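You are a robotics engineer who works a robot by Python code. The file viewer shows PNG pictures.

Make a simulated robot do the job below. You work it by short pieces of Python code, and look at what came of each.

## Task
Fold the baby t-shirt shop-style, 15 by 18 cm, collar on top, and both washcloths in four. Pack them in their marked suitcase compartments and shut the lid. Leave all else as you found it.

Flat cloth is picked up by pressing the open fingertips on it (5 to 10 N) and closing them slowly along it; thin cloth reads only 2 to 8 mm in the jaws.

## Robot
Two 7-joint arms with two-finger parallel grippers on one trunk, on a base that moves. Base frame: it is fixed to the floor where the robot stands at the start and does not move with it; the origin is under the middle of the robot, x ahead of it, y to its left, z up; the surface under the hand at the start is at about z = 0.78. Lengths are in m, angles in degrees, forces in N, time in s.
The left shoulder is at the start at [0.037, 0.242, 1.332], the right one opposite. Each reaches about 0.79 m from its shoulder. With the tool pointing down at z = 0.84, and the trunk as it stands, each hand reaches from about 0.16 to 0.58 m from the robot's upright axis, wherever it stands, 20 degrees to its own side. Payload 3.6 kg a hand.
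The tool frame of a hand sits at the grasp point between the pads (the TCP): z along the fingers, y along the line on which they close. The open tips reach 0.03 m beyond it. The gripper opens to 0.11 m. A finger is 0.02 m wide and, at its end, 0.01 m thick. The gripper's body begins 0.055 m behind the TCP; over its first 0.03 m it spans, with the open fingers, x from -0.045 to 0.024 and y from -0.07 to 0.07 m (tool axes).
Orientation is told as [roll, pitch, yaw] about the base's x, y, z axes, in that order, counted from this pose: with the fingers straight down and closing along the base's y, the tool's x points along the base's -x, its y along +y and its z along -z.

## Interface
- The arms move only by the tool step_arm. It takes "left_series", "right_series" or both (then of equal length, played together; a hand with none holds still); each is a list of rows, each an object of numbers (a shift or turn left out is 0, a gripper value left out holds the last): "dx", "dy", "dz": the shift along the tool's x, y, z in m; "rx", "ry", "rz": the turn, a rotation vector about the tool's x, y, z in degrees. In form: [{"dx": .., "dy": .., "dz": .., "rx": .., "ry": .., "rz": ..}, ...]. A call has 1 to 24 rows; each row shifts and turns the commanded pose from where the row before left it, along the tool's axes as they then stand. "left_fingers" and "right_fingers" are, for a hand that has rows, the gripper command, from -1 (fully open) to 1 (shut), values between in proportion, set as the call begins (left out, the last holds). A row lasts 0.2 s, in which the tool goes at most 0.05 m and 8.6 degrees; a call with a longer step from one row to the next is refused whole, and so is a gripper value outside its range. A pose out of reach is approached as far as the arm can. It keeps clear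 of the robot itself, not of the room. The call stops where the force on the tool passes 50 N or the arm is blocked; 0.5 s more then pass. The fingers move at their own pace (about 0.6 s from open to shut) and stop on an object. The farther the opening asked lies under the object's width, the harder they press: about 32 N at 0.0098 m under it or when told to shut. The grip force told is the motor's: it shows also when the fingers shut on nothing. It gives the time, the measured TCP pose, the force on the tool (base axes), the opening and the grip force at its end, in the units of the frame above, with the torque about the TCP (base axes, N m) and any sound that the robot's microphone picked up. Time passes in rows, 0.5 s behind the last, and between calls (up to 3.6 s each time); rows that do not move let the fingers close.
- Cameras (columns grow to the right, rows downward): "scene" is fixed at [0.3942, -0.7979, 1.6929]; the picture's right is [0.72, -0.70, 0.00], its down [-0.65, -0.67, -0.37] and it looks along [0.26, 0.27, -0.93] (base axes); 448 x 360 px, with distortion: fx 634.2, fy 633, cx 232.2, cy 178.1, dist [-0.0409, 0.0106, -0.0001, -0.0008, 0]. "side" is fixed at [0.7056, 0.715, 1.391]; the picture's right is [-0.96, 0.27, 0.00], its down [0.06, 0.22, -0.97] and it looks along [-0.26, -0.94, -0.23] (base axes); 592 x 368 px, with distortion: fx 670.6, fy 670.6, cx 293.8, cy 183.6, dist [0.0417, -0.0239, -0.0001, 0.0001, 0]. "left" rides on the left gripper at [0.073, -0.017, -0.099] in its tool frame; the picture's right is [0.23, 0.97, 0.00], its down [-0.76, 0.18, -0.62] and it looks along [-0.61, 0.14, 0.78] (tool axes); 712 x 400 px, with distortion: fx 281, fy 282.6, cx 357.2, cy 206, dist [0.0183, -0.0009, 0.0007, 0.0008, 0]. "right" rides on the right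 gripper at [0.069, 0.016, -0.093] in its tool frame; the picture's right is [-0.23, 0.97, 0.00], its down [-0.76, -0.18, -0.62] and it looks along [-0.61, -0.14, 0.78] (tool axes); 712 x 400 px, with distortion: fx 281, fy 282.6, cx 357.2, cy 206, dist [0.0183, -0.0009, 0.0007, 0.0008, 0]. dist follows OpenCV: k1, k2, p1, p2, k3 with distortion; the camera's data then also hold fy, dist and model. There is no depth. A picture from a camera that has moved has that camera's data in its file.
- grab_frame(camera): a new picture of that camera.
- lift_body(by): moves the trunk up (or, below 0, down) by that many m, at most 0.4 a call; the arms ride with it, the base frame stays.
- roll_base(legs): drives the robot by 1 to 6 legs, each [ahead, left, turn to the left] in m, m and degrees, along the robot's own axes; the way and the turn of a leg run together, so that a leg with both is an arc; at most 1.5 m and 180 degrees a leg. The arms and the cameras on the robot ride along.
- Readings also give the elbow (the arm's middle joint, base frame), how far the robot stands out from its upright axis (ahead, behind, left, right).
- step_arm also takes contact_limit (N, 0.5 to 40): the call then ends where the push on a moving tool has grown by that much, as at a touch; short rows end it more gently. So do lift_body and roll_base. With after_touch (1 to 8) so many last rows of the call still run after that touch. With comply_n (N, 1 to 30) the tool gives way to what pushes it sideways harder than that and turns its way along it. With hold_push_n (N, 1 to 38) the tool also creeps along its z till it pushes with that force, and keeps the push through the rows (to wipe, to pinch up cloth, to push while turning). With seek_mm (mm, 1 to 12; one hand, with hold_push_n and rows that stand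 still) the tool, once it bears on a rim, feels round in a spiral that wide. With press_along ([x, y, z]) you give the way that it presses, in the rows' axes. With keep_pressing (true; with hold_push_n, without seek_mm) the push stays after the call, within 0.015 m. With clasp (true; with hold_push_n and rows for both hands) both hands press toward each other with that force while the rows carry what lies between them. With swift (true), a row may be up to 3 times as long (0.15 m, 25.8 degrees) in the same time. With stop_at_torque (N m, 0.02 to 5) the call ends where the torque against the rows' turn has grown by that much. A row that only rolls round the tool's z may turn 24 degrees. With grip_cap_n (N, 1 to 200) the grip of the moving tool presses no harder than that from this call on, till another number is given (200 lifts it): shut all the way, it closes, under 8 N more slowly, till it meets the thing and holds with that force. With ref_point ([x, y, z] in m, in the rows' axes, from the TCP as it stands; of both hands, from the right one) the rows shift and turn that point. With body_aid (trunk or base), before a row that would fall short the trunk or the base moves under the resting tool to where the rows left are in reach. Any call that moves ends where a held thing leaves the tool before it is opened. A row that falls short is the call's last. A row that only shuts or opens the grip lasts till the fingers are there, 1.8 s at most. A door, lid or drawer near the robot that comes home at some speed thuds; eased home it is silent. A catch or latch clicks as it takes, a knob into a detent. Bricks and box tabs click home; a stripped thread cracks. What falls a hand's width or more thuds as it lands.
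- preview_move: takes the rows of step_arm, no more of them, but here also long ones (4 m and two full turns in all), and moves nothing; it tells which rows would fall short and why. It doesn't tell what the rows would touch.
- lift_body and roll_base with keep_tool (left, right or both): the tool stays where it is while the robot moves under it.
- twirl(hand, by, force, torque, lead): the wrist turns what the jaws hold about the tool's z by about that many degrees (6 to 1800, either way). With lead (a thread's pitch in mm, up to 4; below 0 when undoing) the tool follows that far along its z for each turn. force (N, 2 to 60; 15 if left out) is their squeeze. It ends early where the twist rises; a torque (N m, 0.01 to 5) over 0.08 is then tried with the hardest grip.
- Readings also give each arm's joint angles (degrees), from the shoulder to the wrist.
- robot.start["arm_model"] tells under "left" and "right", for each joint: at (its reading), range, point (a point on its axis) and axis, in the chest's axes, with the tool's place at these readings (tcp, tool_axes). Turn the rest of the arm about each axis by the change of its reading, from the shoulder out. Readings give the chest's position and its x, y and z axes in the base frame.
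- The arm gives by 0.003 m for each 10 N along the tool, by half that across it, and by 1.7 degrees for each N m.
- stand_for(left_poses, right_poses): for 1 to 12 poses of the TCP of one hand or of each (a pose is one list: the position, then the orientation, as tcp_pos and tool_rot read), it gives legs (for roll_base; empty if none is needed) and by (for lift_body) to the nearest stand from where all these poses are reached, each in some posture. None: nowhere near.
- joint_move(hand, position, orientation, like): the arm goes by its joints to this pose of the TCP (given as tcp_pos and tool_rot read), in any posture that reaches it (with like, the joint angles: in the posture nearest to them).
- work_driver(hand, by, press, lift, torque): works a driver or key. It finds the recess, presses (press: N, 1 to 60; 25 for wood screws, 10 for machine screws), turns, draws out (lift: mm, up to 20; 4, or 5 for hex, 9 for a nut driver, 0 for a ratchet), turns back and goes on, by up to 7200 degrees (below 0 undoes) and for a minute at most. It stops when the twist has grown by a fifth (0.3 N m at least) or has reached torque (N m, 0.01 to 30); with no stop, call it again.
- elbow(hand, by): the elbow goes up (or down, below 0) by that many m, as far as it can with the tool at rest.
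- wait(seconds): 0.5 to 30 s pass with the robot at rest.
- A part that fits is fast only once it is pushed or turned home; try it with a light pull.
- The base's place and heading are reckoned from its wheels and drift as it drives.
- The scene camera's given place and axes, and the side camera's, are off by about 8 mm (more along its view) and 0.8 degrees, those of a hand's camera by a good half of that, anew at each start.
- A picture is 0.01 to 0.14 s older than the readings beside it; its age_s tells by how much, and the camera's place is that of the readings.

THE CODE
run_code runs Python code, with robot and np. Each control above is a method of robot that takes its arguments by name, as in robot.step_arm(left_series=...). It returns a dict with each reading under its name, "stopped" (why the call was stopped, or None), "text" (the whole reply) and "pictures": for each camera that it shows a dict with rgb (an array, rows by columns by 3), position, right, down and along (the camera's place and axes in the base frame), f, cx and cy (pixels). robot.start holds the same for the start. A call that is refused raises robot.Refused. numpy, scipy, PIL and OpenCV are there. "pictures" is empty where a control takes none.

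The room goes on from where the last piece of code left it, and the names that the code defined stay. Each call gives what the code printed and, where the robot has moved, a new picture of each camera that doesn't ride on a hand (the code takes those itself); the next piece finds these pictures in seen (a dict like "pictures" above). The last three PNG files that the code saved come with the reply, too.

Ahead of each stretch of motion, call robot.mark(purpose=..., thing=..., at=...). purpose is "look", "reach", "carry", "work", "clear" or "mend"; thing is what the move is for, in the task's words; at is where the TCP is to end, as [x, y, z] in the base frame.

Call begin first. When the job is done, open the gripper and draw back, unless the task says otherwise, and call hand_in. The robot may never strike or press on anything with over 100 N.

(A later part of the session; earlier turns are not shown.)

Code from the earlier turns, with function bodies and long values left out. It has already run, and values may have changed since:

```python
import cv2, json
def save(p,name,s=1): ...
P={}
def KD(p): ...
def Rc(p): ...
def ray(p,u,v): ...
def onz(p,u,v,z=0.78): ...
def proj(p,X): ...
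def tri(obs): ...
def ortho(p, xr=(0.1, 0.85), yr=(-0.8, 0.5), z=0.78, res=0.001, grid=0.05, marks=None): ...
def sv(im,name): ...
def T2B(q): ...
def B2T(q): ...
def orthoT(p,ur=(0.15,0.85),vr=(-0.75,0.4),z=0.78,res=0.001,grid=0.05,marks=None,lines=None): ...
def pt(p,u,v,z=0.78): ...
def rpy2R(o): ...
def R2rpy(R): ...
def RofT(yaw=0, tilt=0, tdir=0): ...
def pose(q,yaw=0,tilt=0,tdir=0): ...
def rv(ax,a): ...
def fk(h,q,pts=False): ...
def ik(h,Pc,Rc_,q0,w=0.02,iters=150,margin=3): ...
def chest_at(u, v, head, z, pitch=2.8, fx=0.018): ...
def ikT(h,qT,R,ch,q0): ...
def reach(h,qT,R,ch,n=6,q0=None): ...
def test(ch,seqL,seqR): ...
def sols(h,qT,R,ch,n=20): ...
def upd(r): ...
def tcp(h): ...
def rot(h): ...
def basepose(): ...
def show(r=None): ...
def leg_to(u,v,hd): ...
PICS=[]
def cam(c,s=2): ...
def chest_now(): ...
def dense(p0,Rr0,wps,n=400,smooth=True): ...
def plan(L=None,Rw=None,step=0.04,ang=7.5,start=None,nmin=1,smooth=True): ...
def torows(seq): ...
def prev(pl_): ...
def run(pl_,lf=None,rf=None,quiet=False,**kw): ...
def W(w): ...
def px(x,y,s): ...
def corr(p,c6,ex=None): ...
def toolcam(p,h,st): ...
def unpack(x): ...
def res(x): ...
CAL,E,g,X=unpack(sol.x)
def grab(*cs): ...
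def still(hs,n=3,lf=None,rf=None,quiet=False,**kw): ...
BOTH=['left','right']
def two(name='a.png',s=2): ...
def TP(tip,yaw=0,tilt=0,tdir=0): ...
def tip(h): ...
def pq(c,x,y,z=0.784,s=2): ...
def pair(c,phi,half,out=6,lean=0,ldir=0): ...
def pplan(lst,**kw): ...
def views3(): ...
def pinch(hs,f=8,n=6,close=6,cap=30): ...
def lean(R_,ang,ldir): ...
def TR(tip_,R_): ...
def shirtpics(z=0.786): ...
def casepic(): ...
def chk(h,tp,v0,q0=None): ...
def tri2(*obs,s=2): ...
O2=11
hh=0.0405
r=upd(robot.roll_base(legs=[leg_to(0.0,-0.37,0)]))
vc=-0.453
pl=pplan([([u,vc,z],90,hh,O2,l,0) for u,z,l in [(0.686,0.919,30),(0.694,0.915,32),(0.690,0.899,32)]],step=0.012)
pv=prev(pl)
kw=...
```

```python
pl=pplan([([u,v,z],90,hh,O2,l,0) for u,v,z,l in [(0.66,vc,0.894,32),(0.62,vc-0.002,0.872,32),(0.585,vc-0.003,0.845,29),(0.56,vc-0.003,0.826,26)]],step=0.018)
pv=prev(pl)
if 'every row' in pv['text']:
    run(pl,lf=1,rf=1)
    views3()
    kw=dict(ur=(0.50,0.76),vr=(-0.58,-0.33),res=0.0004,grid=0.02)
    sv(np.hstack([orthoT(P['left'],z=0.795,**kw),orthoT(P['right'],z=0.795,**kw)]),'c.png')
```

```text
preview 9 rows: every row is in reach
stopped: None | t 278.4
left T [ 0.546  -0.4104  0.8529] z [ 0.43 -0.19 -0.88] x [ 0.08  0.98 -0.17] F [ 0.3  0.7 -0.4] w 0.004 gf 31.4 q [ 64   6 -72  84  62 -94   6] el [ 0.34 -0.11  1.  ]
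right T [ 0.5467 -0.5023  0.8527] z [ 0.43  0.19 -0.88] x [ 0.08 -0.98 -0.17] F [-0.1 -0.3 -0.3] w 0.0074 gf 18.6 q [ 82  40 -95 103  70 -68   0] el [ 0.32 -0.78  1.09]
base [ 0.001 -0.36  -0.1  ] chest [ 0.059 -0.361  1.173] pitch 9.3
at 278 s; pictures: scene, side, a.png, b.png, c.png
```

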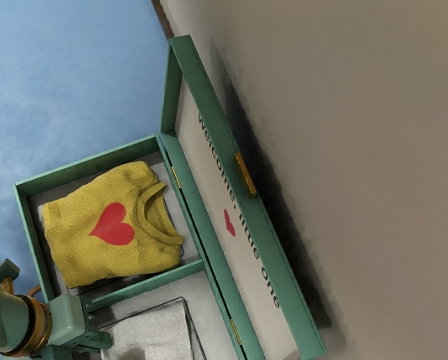

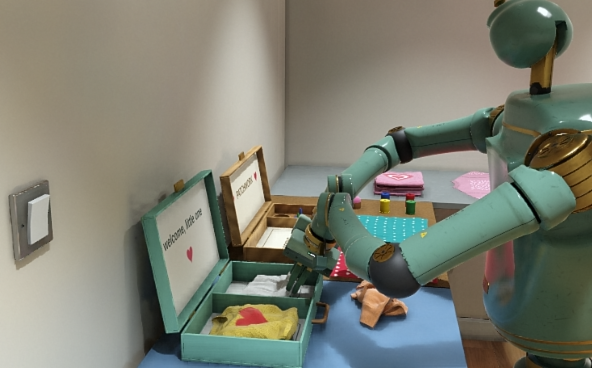

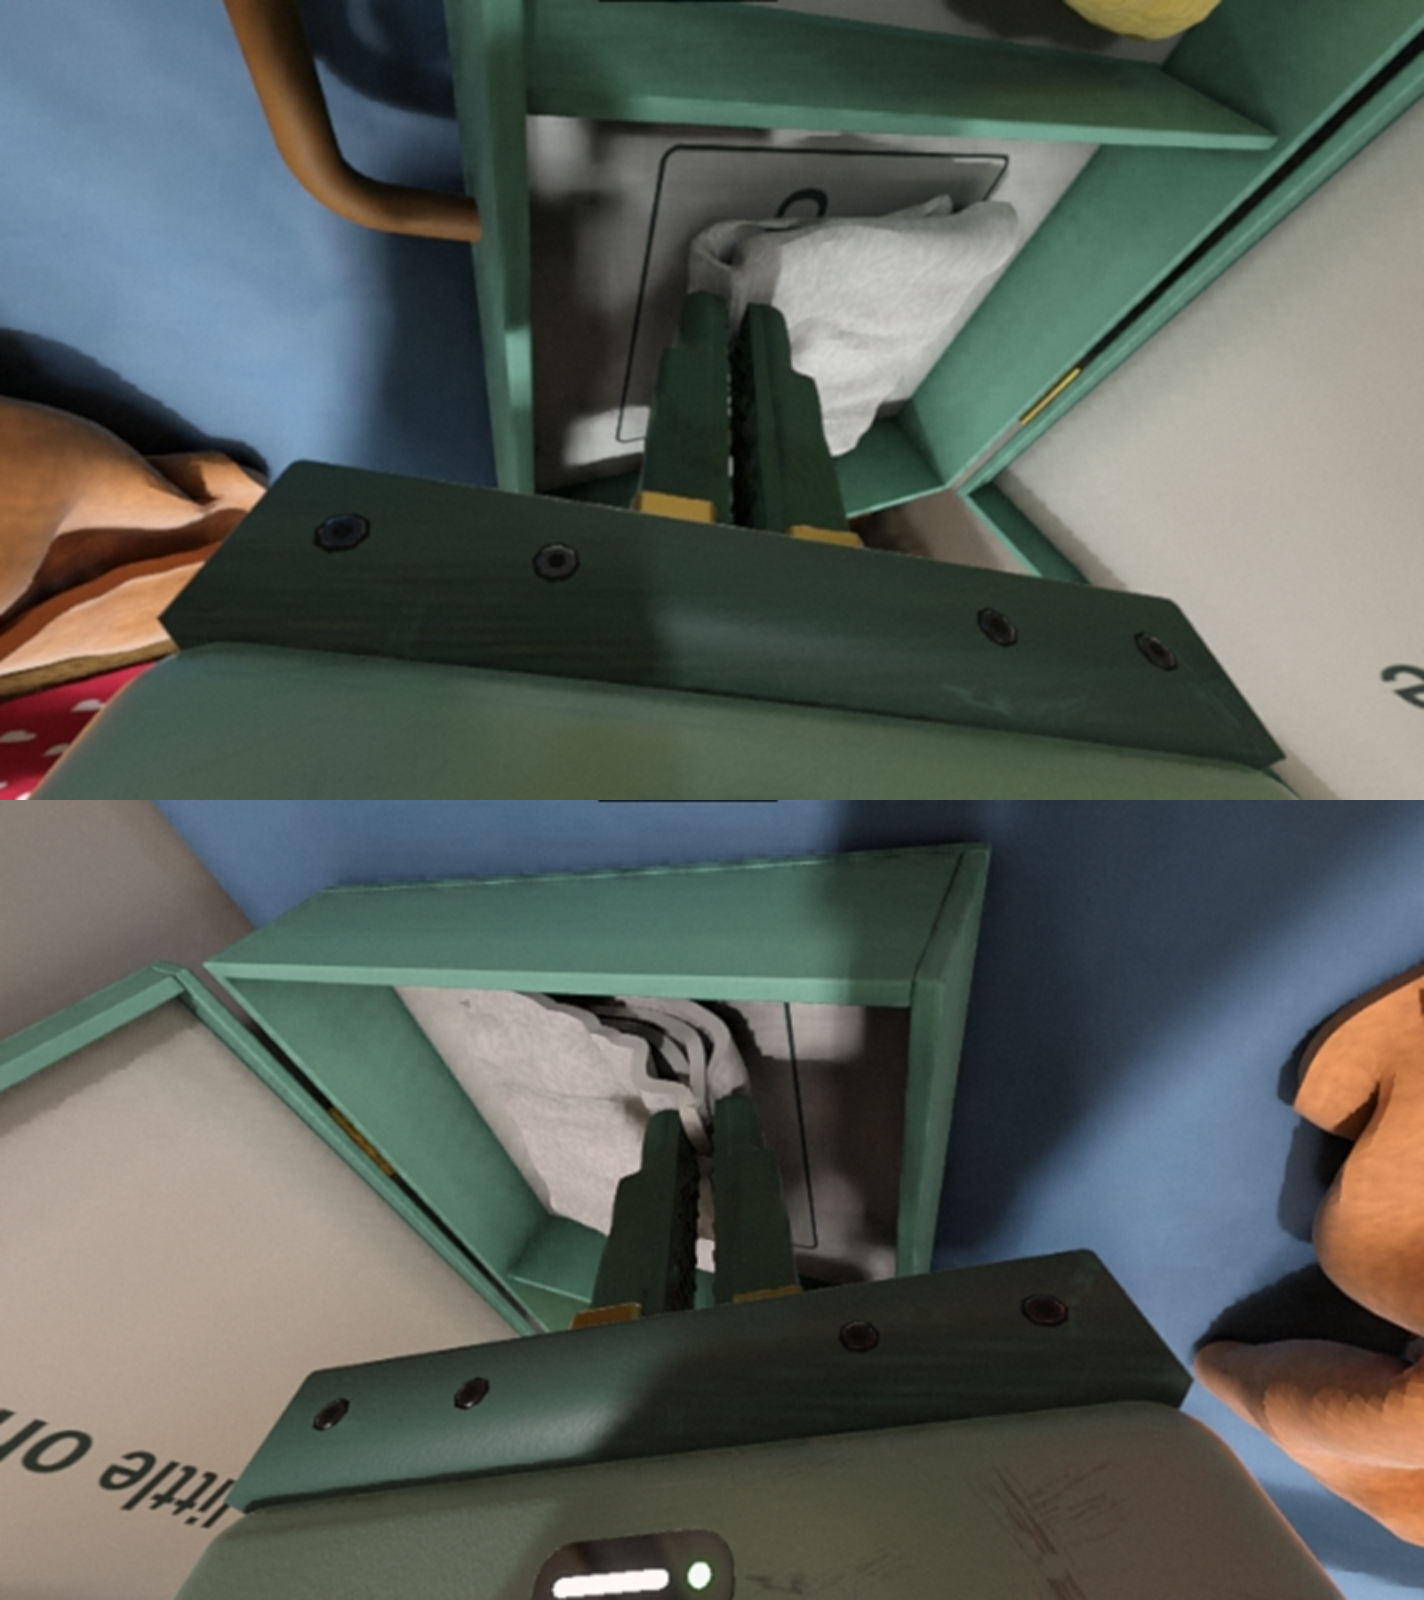

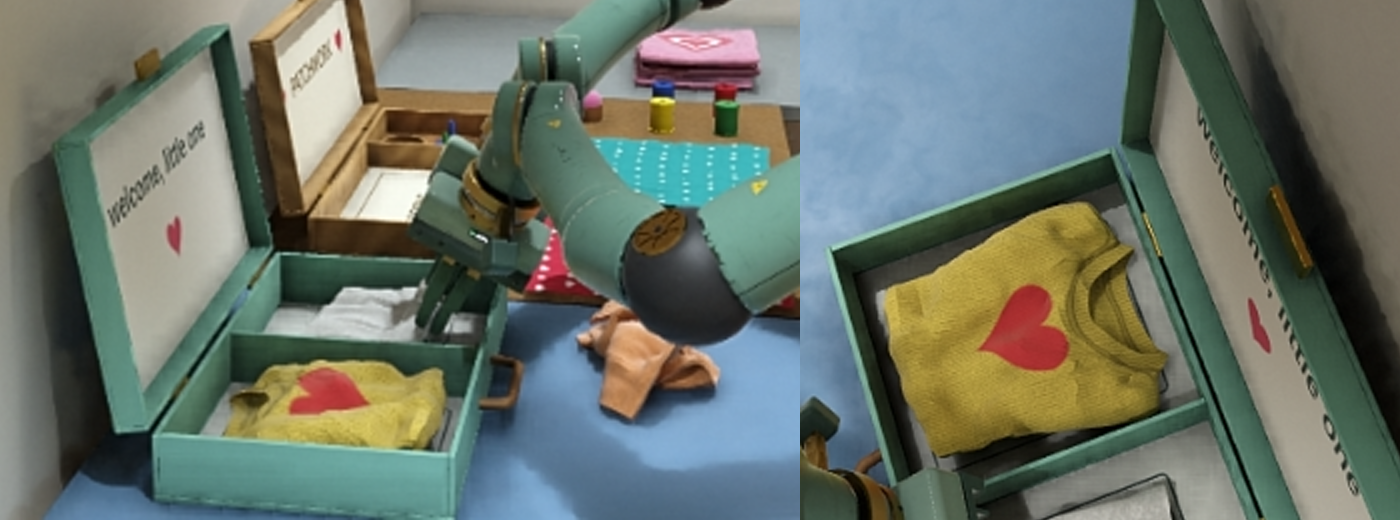

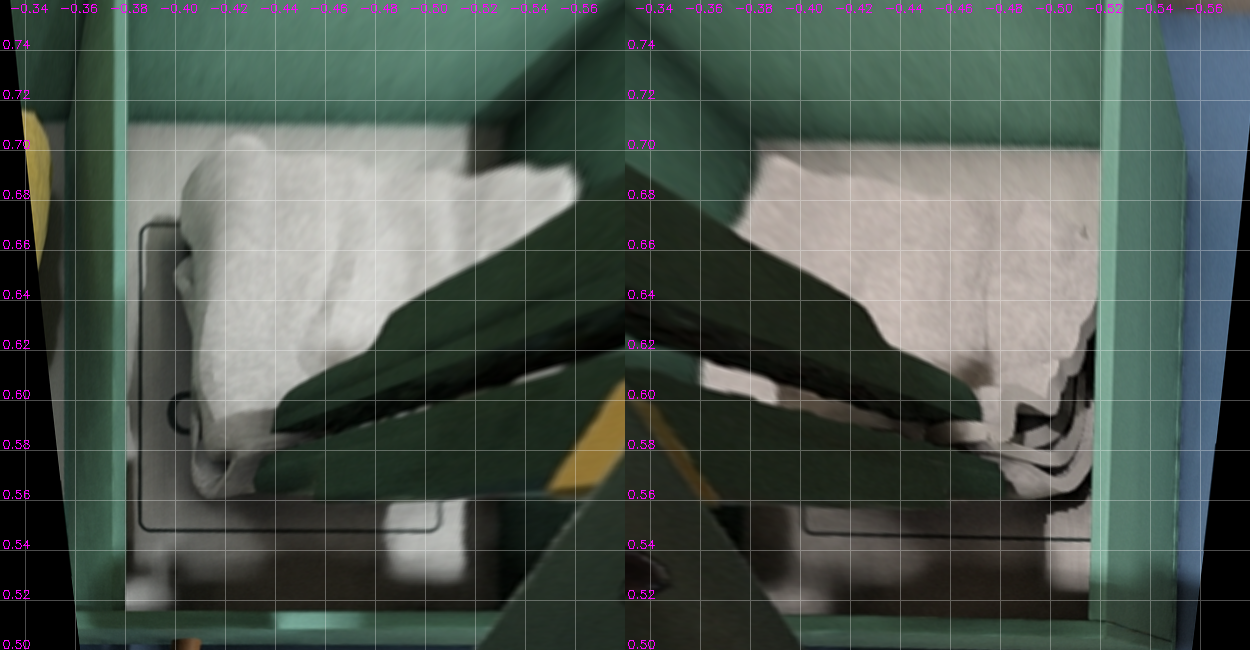

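```python
pl=pplan([([0.551,vc-0.003,0.814],90,hh,O2,24,0)],step=0.012)
run(pl,lf=1,rf=1,quiet=True)
robot.mark(purpose='clear',thing='grey washcloth',at=list(T2B([0.50,-0.40,0.96])))
still(BOTH,2,lf=W(0.026),rf=W(0.026),quiet=True)
run(pplan([([0.541,vc-0.003,0.842],90,hh,O2,22,0),([0.525,vc,0.89],90,hh+0.008,O2-3,14,0),([0.49,vc+0.01,0.945],90,0.075,3,3,0)],step=0.03))
views3()
kw=dict(ur=(0.50,0.76),vr=(-0.58,-0.33),res=0.0004,grid=0.02)
sv(np.hstack([orthoT(P['left'],z=0.80,**kw),orthoT(P['right'],z=0.80,**kw)]),'c.png')
```

```text
stopped: None | t 286.3
left T [ 0.4882 -0.3659  0.9747] z [ 0.05 -0.06 -1.  ] x [-0.    1.   -0.06] F [ 0.4  0.4 -0.1] w 0.026 gf 0.0 q [  84   10  -71   91  117 -127   30] el [ 0.38 -0.09  1.1 ]
right T [ 0.4889 -0.5201  0.9745] z [ 0.05  0.06 -1.  ] x [ 0.01 -1.   -0.06] F [0.1 0.  0.2] w 0.0264 gf 0.1 q [105  40 -98 106 121 -97   5] el [ 0.33 -0.78  1.19]
base [ 0.001 -0.36  -0.1  ] chest [ 0.059 -0.361  1.172] pitch 9.3
at 286 s; pictures: scene, side, a.png, b.png, c.png
```

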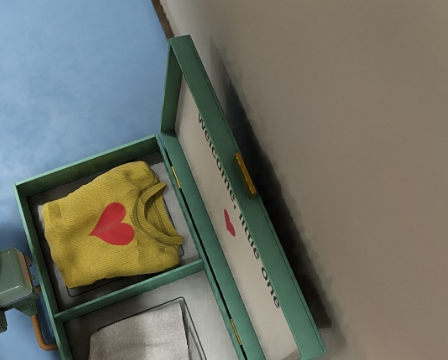

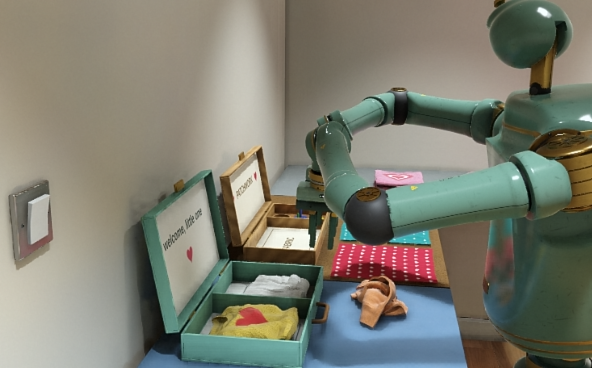

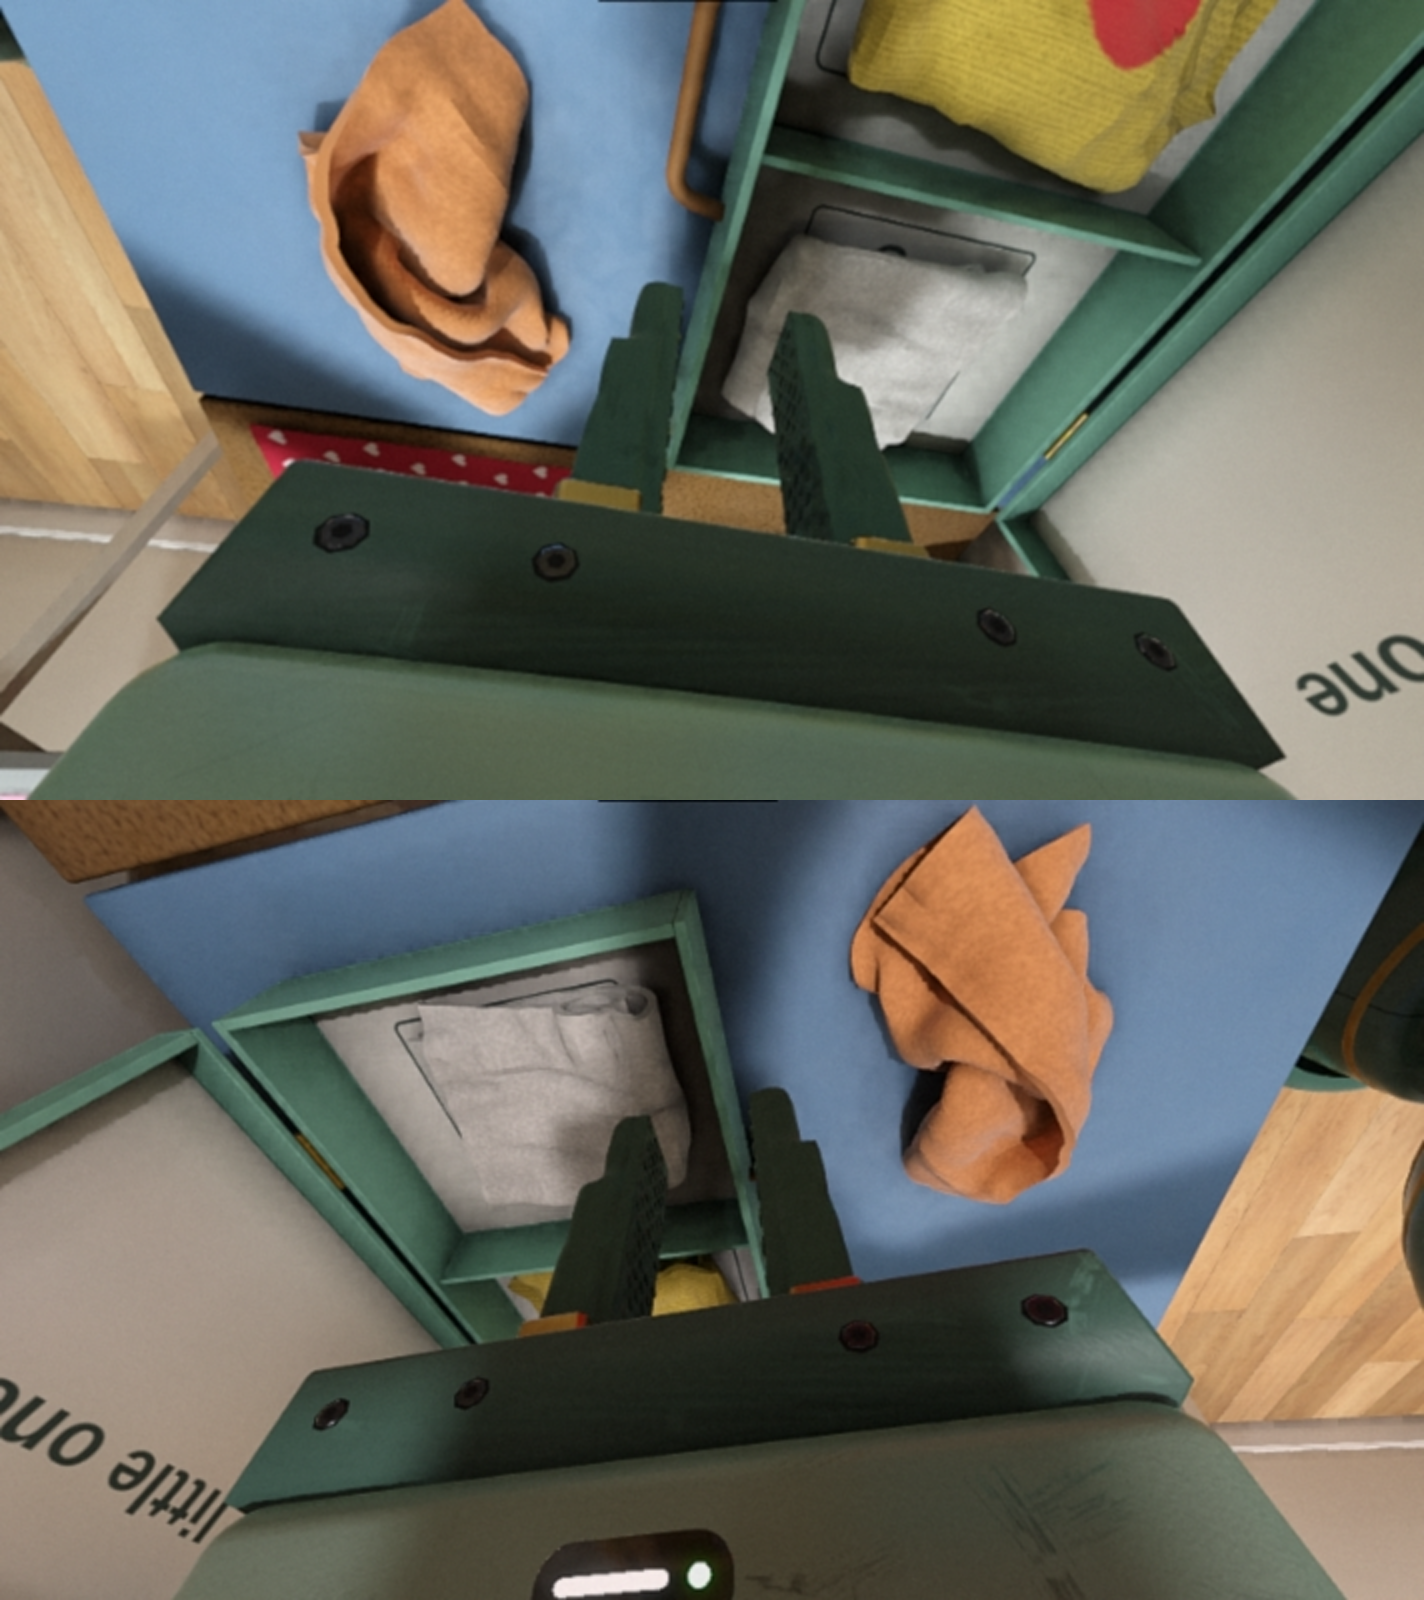

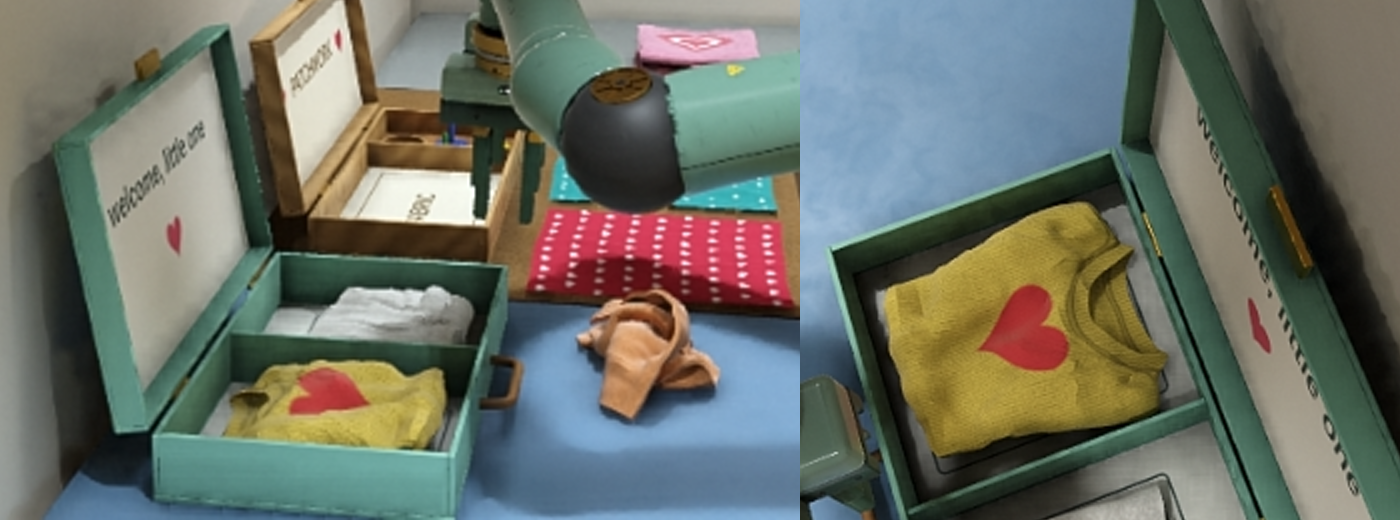

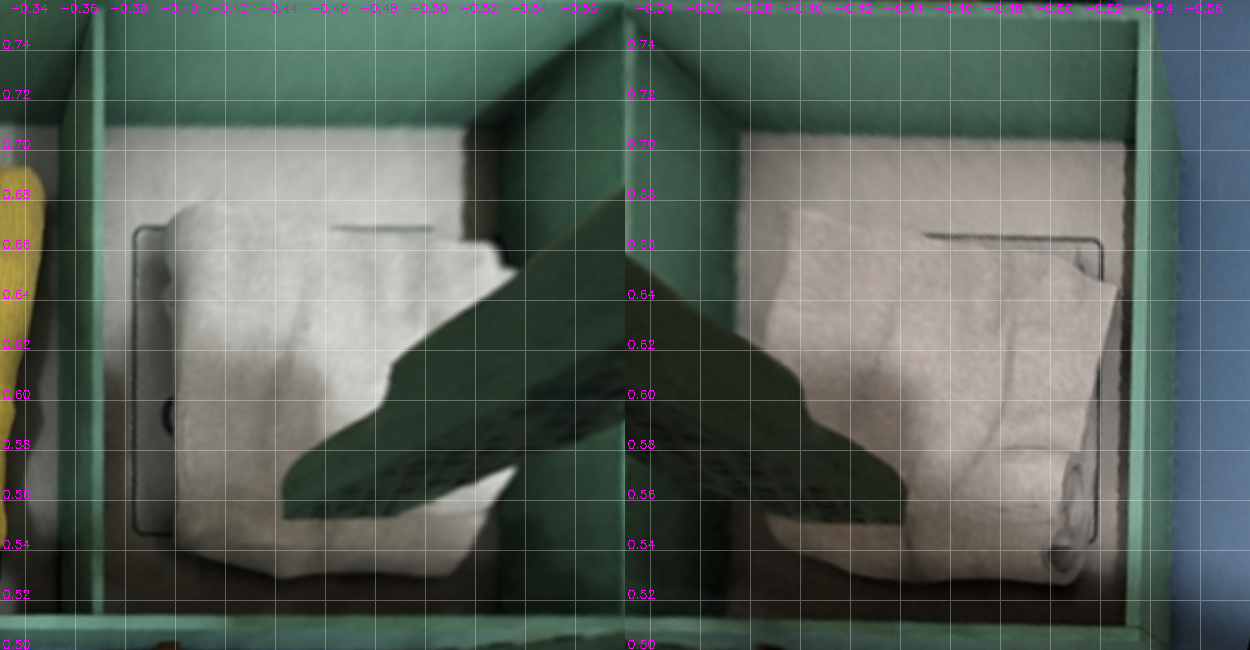

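```python
def crop3(p,X,r=0.13,size=470):
    uv=np.array(proj(p,T2B(X))).ravel()[:2]; d=np.linalg.norm(T2B(X)-p['position']); f=p['f']; hw=r*f/d
    im=np.asarray(p['rgb']).astype('uint8'); s=size/(2*hw)
    M=np.array([[s,0,size/2-s*uv[0]],[0,s,size/2-s*uv[1]]]); return cv2.warpAffine(im,M,(size,size),flags=cv2.INTER_CUBIC),M,uv
Xo=[0.37,-0.45,0.81]
cand=[]
for i,(c,p) in enumerate(PICS):
    if c in('left','right'):
        q=corr(p,CAL[c]); 
        if (T2B(Xo)-q['position'])@q['along']>0.1:
            uv=np.array(proj(q,T2B(Xo))).ravel()[:2]
            if 0<uv[0]<712 and 0<uv[1]<250 and np.linalg.norm(T2B(Xo)-q['position'])<0.45: cand.append(i); print(i,c,B2T(q['position']).round(2),uv.round())
sv(np.hstack([crop3(P['left'],Xo,0.13,700)[0],crop3(P['right'],Xo,0.13,700)[0]]),'a.png')
sv(np.hstack([crop3(P['side'],Xo,0.11,600)[0],crop3(corr(PICS[cand[0]][1],CAL[PICS[cand[0]][0]]),Xo,0.13,600)[0]]),'b.png')
```

```text
1 right [ 0.31 -0.32  1.19] [269.  71.]
110 right [ 0.38 -0.48  1.11] [374.  13.]
114 right [ 0.38 -0.48  1.11] [374.  13.]
157 left [ 0.42 -0.23  1.08] [283. 144.]
173 left [ 0.46 -0.29  1.07] [217. 132.]
174 right [ 0.46 -0.6   1.07] [495. 123.]
at 286 s; pictures: a.png, b.png
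```

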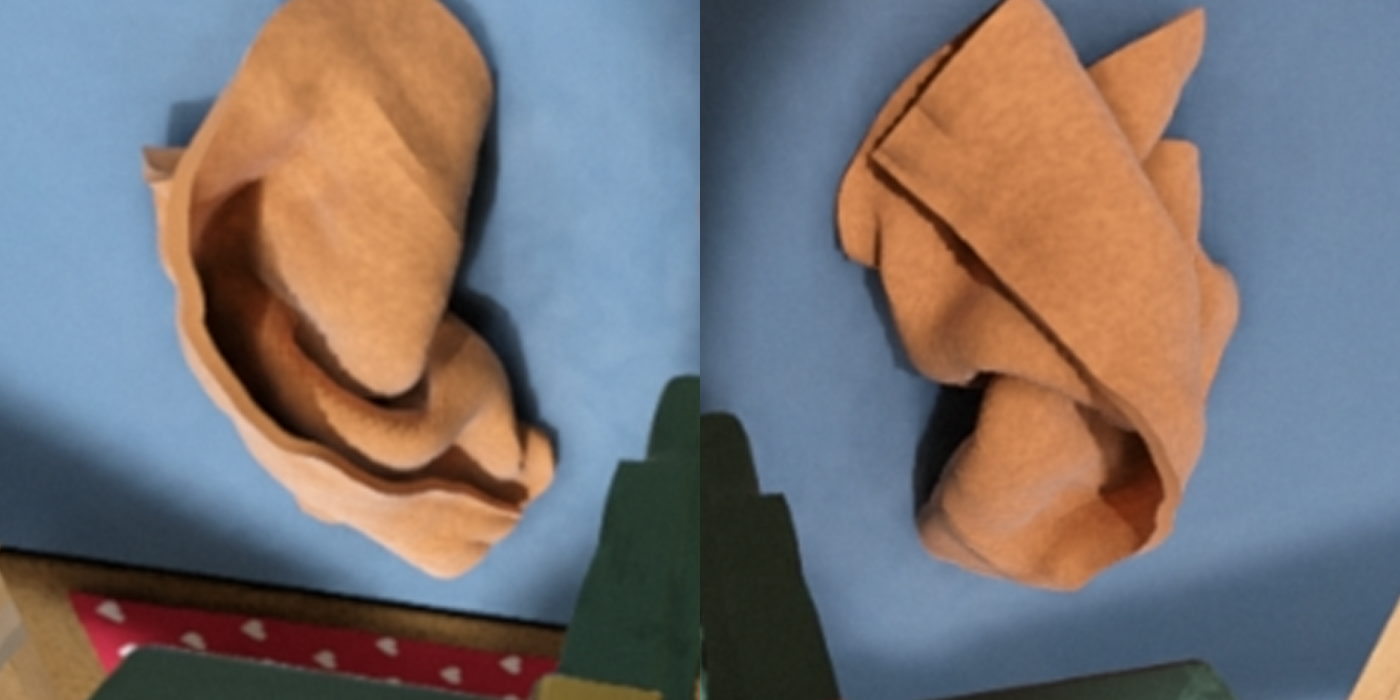

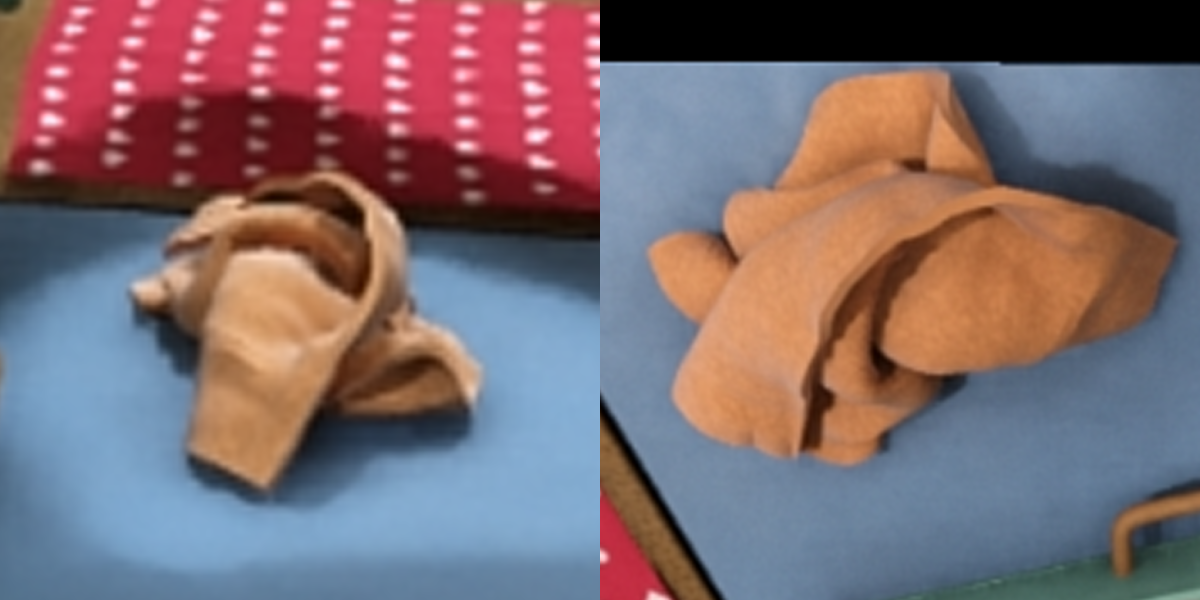

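```python
PL,PR=P['left'],P['right']; PO=corr(PICS[1][1],CAL['right']); P157=corr(PICS[157][1],CAL['left'])
def mark_im(p,X,r,size,pts=()):
    im,M,uv=crop3(p,X,r,size)
    for k,q in enumerate(pts):
        w=np.array(proj(p,T2B(q))).ravel()[:2]; w=M[:,:2]@w+M[:,2]
        cv2.circle(im,tuple(int(round(t)) for t in w),3,(0,0,255),-1); cv2.putText(im,str(k),(int(w[0])+5,int(w[1])-4),0,0.5,(0,0,255),1)
    return im,M
def unc(M,x,y): return np.linalg.solve(M[:,:2],np.array([x,y])-M[:,2])
_,ML,_=crop3(PL,Xo,0.13,700);_,MR,_=crop3(PR,Xo,0.13,700);_,MO,_=crop3(PO,Xo,0.13,600);_,MS,_=crop3(P['side'],Xo,0.11,600)
def t3(*o):
    X,e=tri([(p,*unc(M,x,y)) for p,M,x,y in o]); return B2T(X).round(4),np.round(e,4)
E=t3((PL,ML,524,508),(PR,MR,172,155),(PO,MO,198,457));print('E',E)
F=tri([(PL,*px(455,-3,2)),(PO,*unc(MO,578,238)),(P157,*px(608,81,2))]);print('F',B2T(F[0]),F[1])
print('fold pt',t3((PL,ML,448,575),(PO,MO,72,400),(PR,MR,322,-10)))
# hem curves
def curve(p,M,pts,n=200):
    pts=np.array(pts,float);s=np.r_[0,np.cumsum(np.linalg.norm(np.diff(pts,axis=0),axis=1))];t=np.linspace(0,s[-1],n)
    return [unc(M,x,y) for x,y in zip(np.interp(t,s,pts[:,0]),np.interp(t,s,pts[:,1]))]
cL=curve(PL,ML,[(524,508),(470,492),(400,490),(340,465),(280,440),(225,380),(195,320),(180,230),(190,160),(230,90)])
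cO=curve(PO,MO,[(198,457),(203,400),(225,320),(262,265),(320,220),(400,192),(480,200),(578,238)],25)
hem=[]
for w in cO:
    best=min(((tri([(PO,*w),(PL,*c)]),k) for k,c in enumerate(cL)),key=lambda t:t[0][1][0]+ (1 if not 0.78<t[0][0][2]<0.87 else 0))
    hem.append(B2T(best[0][0])); print(B2T(best[0][0]).round(3),round(best[0][1][0],4),best[1])
```

```text
E (array([ 0.4218, -0.5183,  0.7966]), array([0.0039, 0.002 , 0.0043]))
F [ 0.37874957 -0.34461176  0.777814  ] [0.001566420563445001, 0.0008795703684735274, 0.0016303342170097262]
fold pt (array([ 0.389 , -0.5519,  0.8058]), array([0.0085, 0.0052, 0.005 ]))
[ 0.423 -0.528  0.782] 0.0016 0
[ 0.414 -0.522  0.785] 0.0001 7
[ 0.403 -0.512  0.796] 0.0001 18
[ 0.389 -0.494  0.822] 0.0001 36
[ 0.381 -0.484  0.831] 0.0 48
[ 0.373 -0.476  0.837] 0.0 59
[ 0.366 -0.468  0.842] 0.0001 70
[ 0.36  -0.459  0.848] 0.0 82
[ 0.356 -0.452  0.848] 0.0001 91
[ 0.351 -0.445  0.848] 0.0 101
[ 0.349 -0.438  0.849] 0.0001 110
[ 0.346 -0.43   0.848] 0.0002 120
[ 0.344 -0.424  0.845] 0.0 129
[ 0.343 -0.417  0.843] 0.0001 138
[ 0.343 -0.41   0.842] 0.0002 147
[ 0.343 -0.403  0.838] 0.0001 157
[ 0.343 -0.396  0.833] 0.0002 167
[ 0.346 -0.389  0.832] 0.0001 176
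[ 0.348 -0.383  0.827] 0.0 187
[ 0.351 -0.376  0.821] 0.0 198
[ 0.355 -0.371  0.828] 0.0024 199
[ 0.358 -0.365  0.838] 0.0046 199
[ 0.361 -0.36   0.847] 0.0067 199
[ 0.365 -0.355  0.856] 0.0087 199
[ 0.368 -0.35   0.865] 0.0106 199
at 286 s; pictures: none, as the robot has not moved
```

```python
robot.mark(purpose='reach',thing='orange washcloth corner',at=list(T2B([0.375,-0.361,0.813])))
pl=plan([TP([0.42,-0.355,0.915],-45),TP([0.375,-0.358,0.85],0)],None)
pv=prev(pl)
if 'every row' in pv['text']:
    run(pl,lf=W(0.032))
    two()
    kw=dict(ur=(0.28,0.46),vr=(-0.46,-0.30),res=0.0003,grid=0.02)
    sv(np.hstack([orthoT(P['left'],z=0.785,**kw),orthoT(P['left'],z=0.805,**kw)]),'c.png')
```

```text
preview 13 rows: every row is in reach
stopped: None | t 289.2
left T [ 0.3753 -0.3582  0.88  ] z [-0.  0. -1.] x [-1. -0.  0.] F [ 0.1  0.4 -0.2] w 0.032 gf 0.1 q [  86   14  -95  110  108 -105  129] el [ 0.38 -0.07  1.1 ]
right T [ 0.4886 -0.5199  0.9747] z [ 0.05  0.05 -1.  ] x [ 0.01 -1.   -0.05] F [0.1 0.  0.2] w 0.0264 gf 0.0 q [105  40 -98 106 121 -97   5] el [ 0.34 -0.78  1.19]
base [ 0.001 -0.36  -0.1  ] chest [ 0.059 -0.361  1.172] pitch 9.3
at 289 s; pictures: scene, side, a.png, c.png
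```

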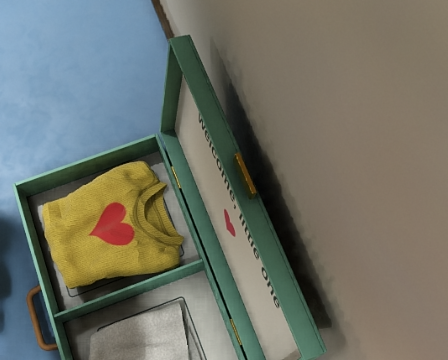

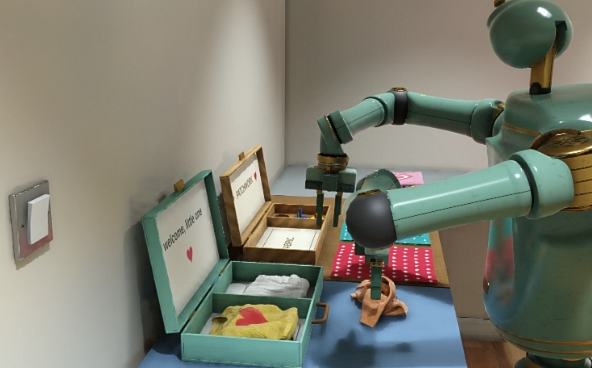

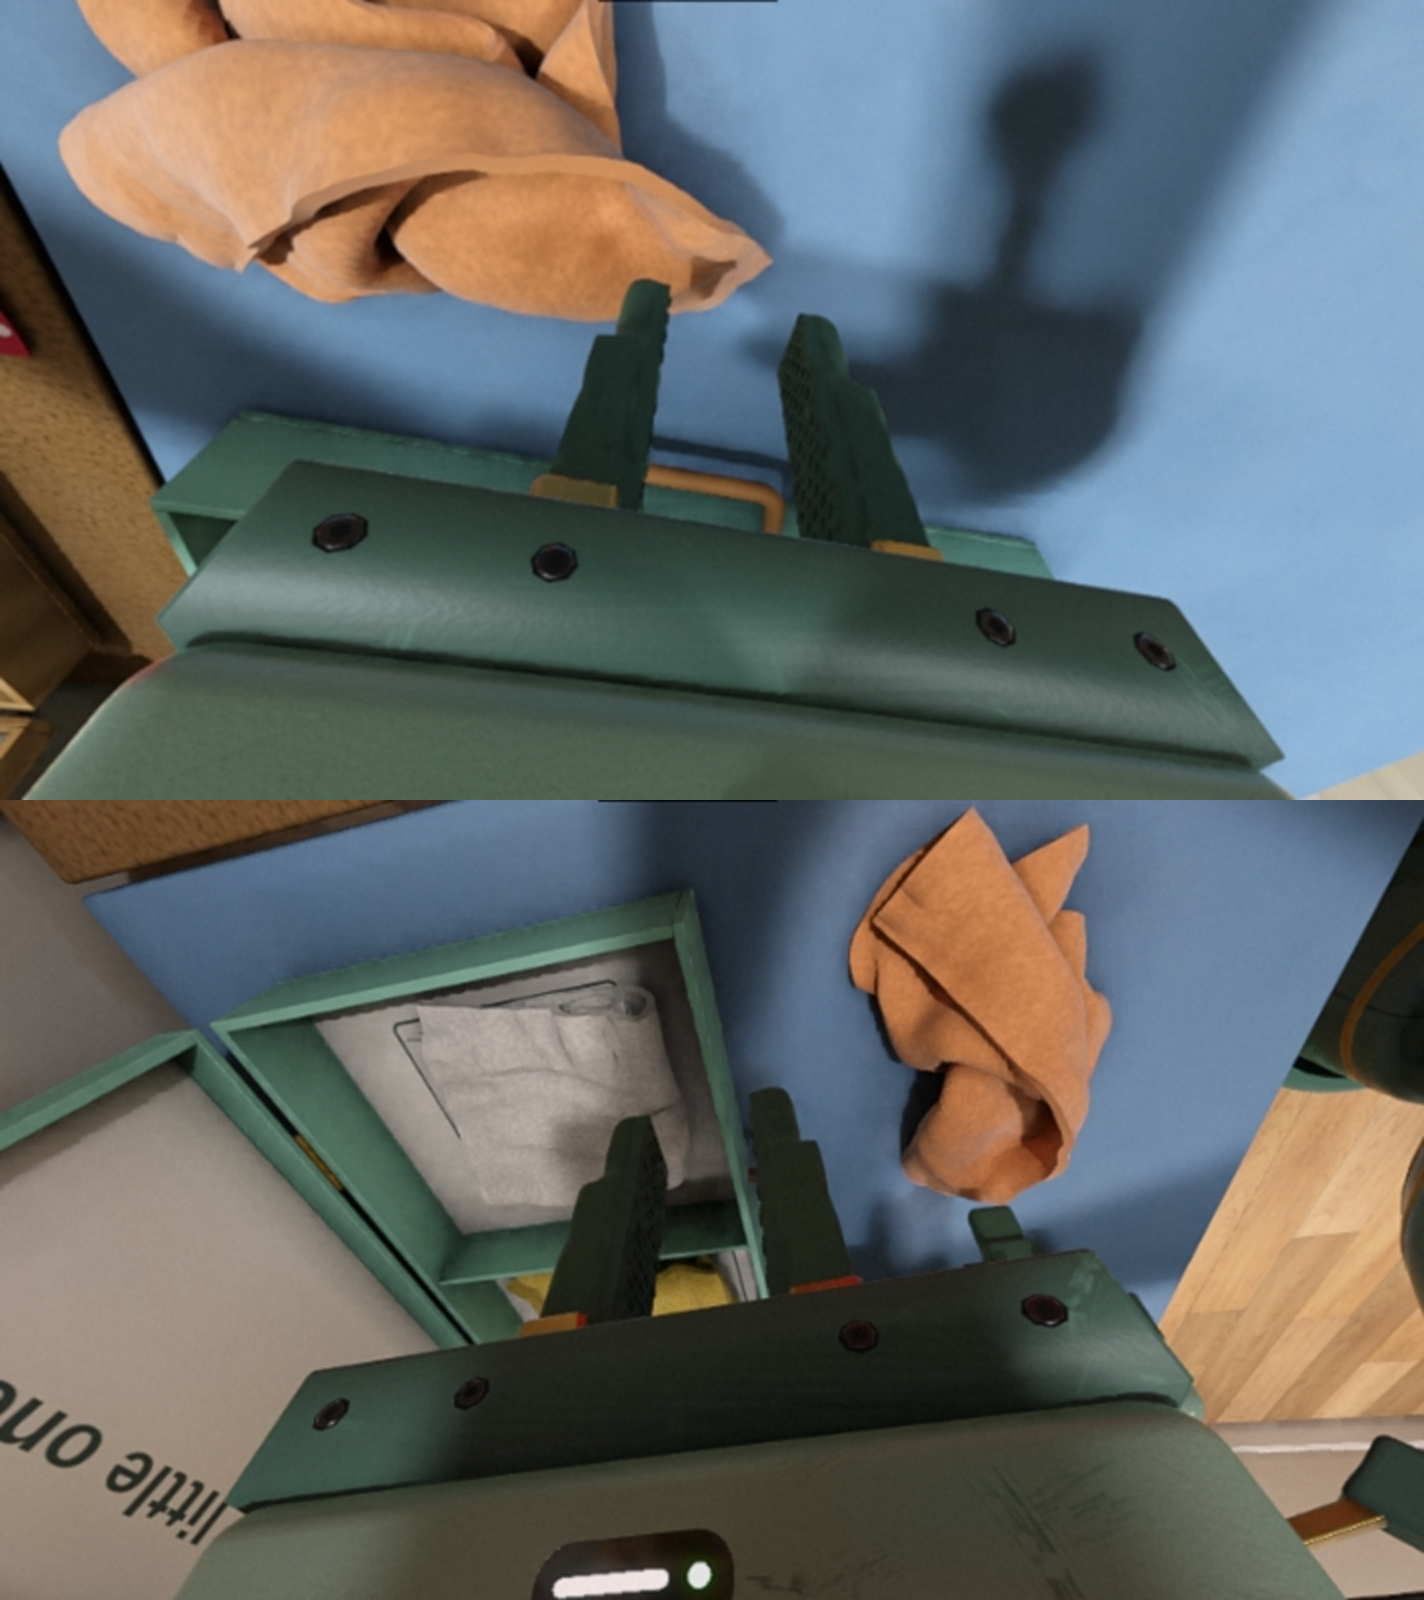

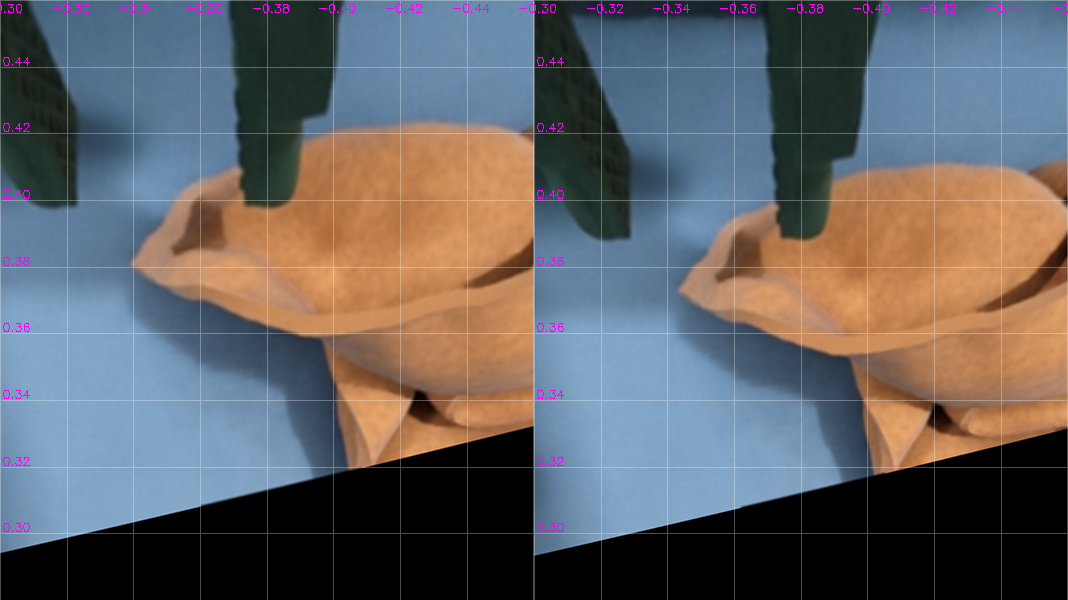

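```python
run(plan([TP([0.376,-0.357,0.794],0)],None,step=0.02),quiet=True)
pinch(['left'],f=8,n=4,close=4)
two()
```

```text
pressed [('left', array([ 0.376 , -0.3563,  0.784 ]), 8.3)]
stopped: None | t 293.4
left T [ 0.3756 -0.3567  0.8141] z [-0.   -0.01 -1.  ] x [-1.  0.  0.] F [-1.1  1.3  8.7] w 0.0038 gf 31.8 q [  76   14  -97  104   96 -101  124] el [ 0.36 -0.07  1.05]
right T [ 0.4879 -0.52    0.975 ] z [ 0.05  0.05 -1.  ] x [ 0.01 -1.   -0.05] F [ 0.2 -0.   0.3] w 0.0264 gf 0.0 q [105  40 -98 106 121 -97   5] el [ 0.34 -0.78  1.19]
base [ 0.001 -0.36  -0.1  ] chest [ 0.058 -0.361  1.173] pitch 9.2
at 293 s; pictures: scene, side, a.png
```

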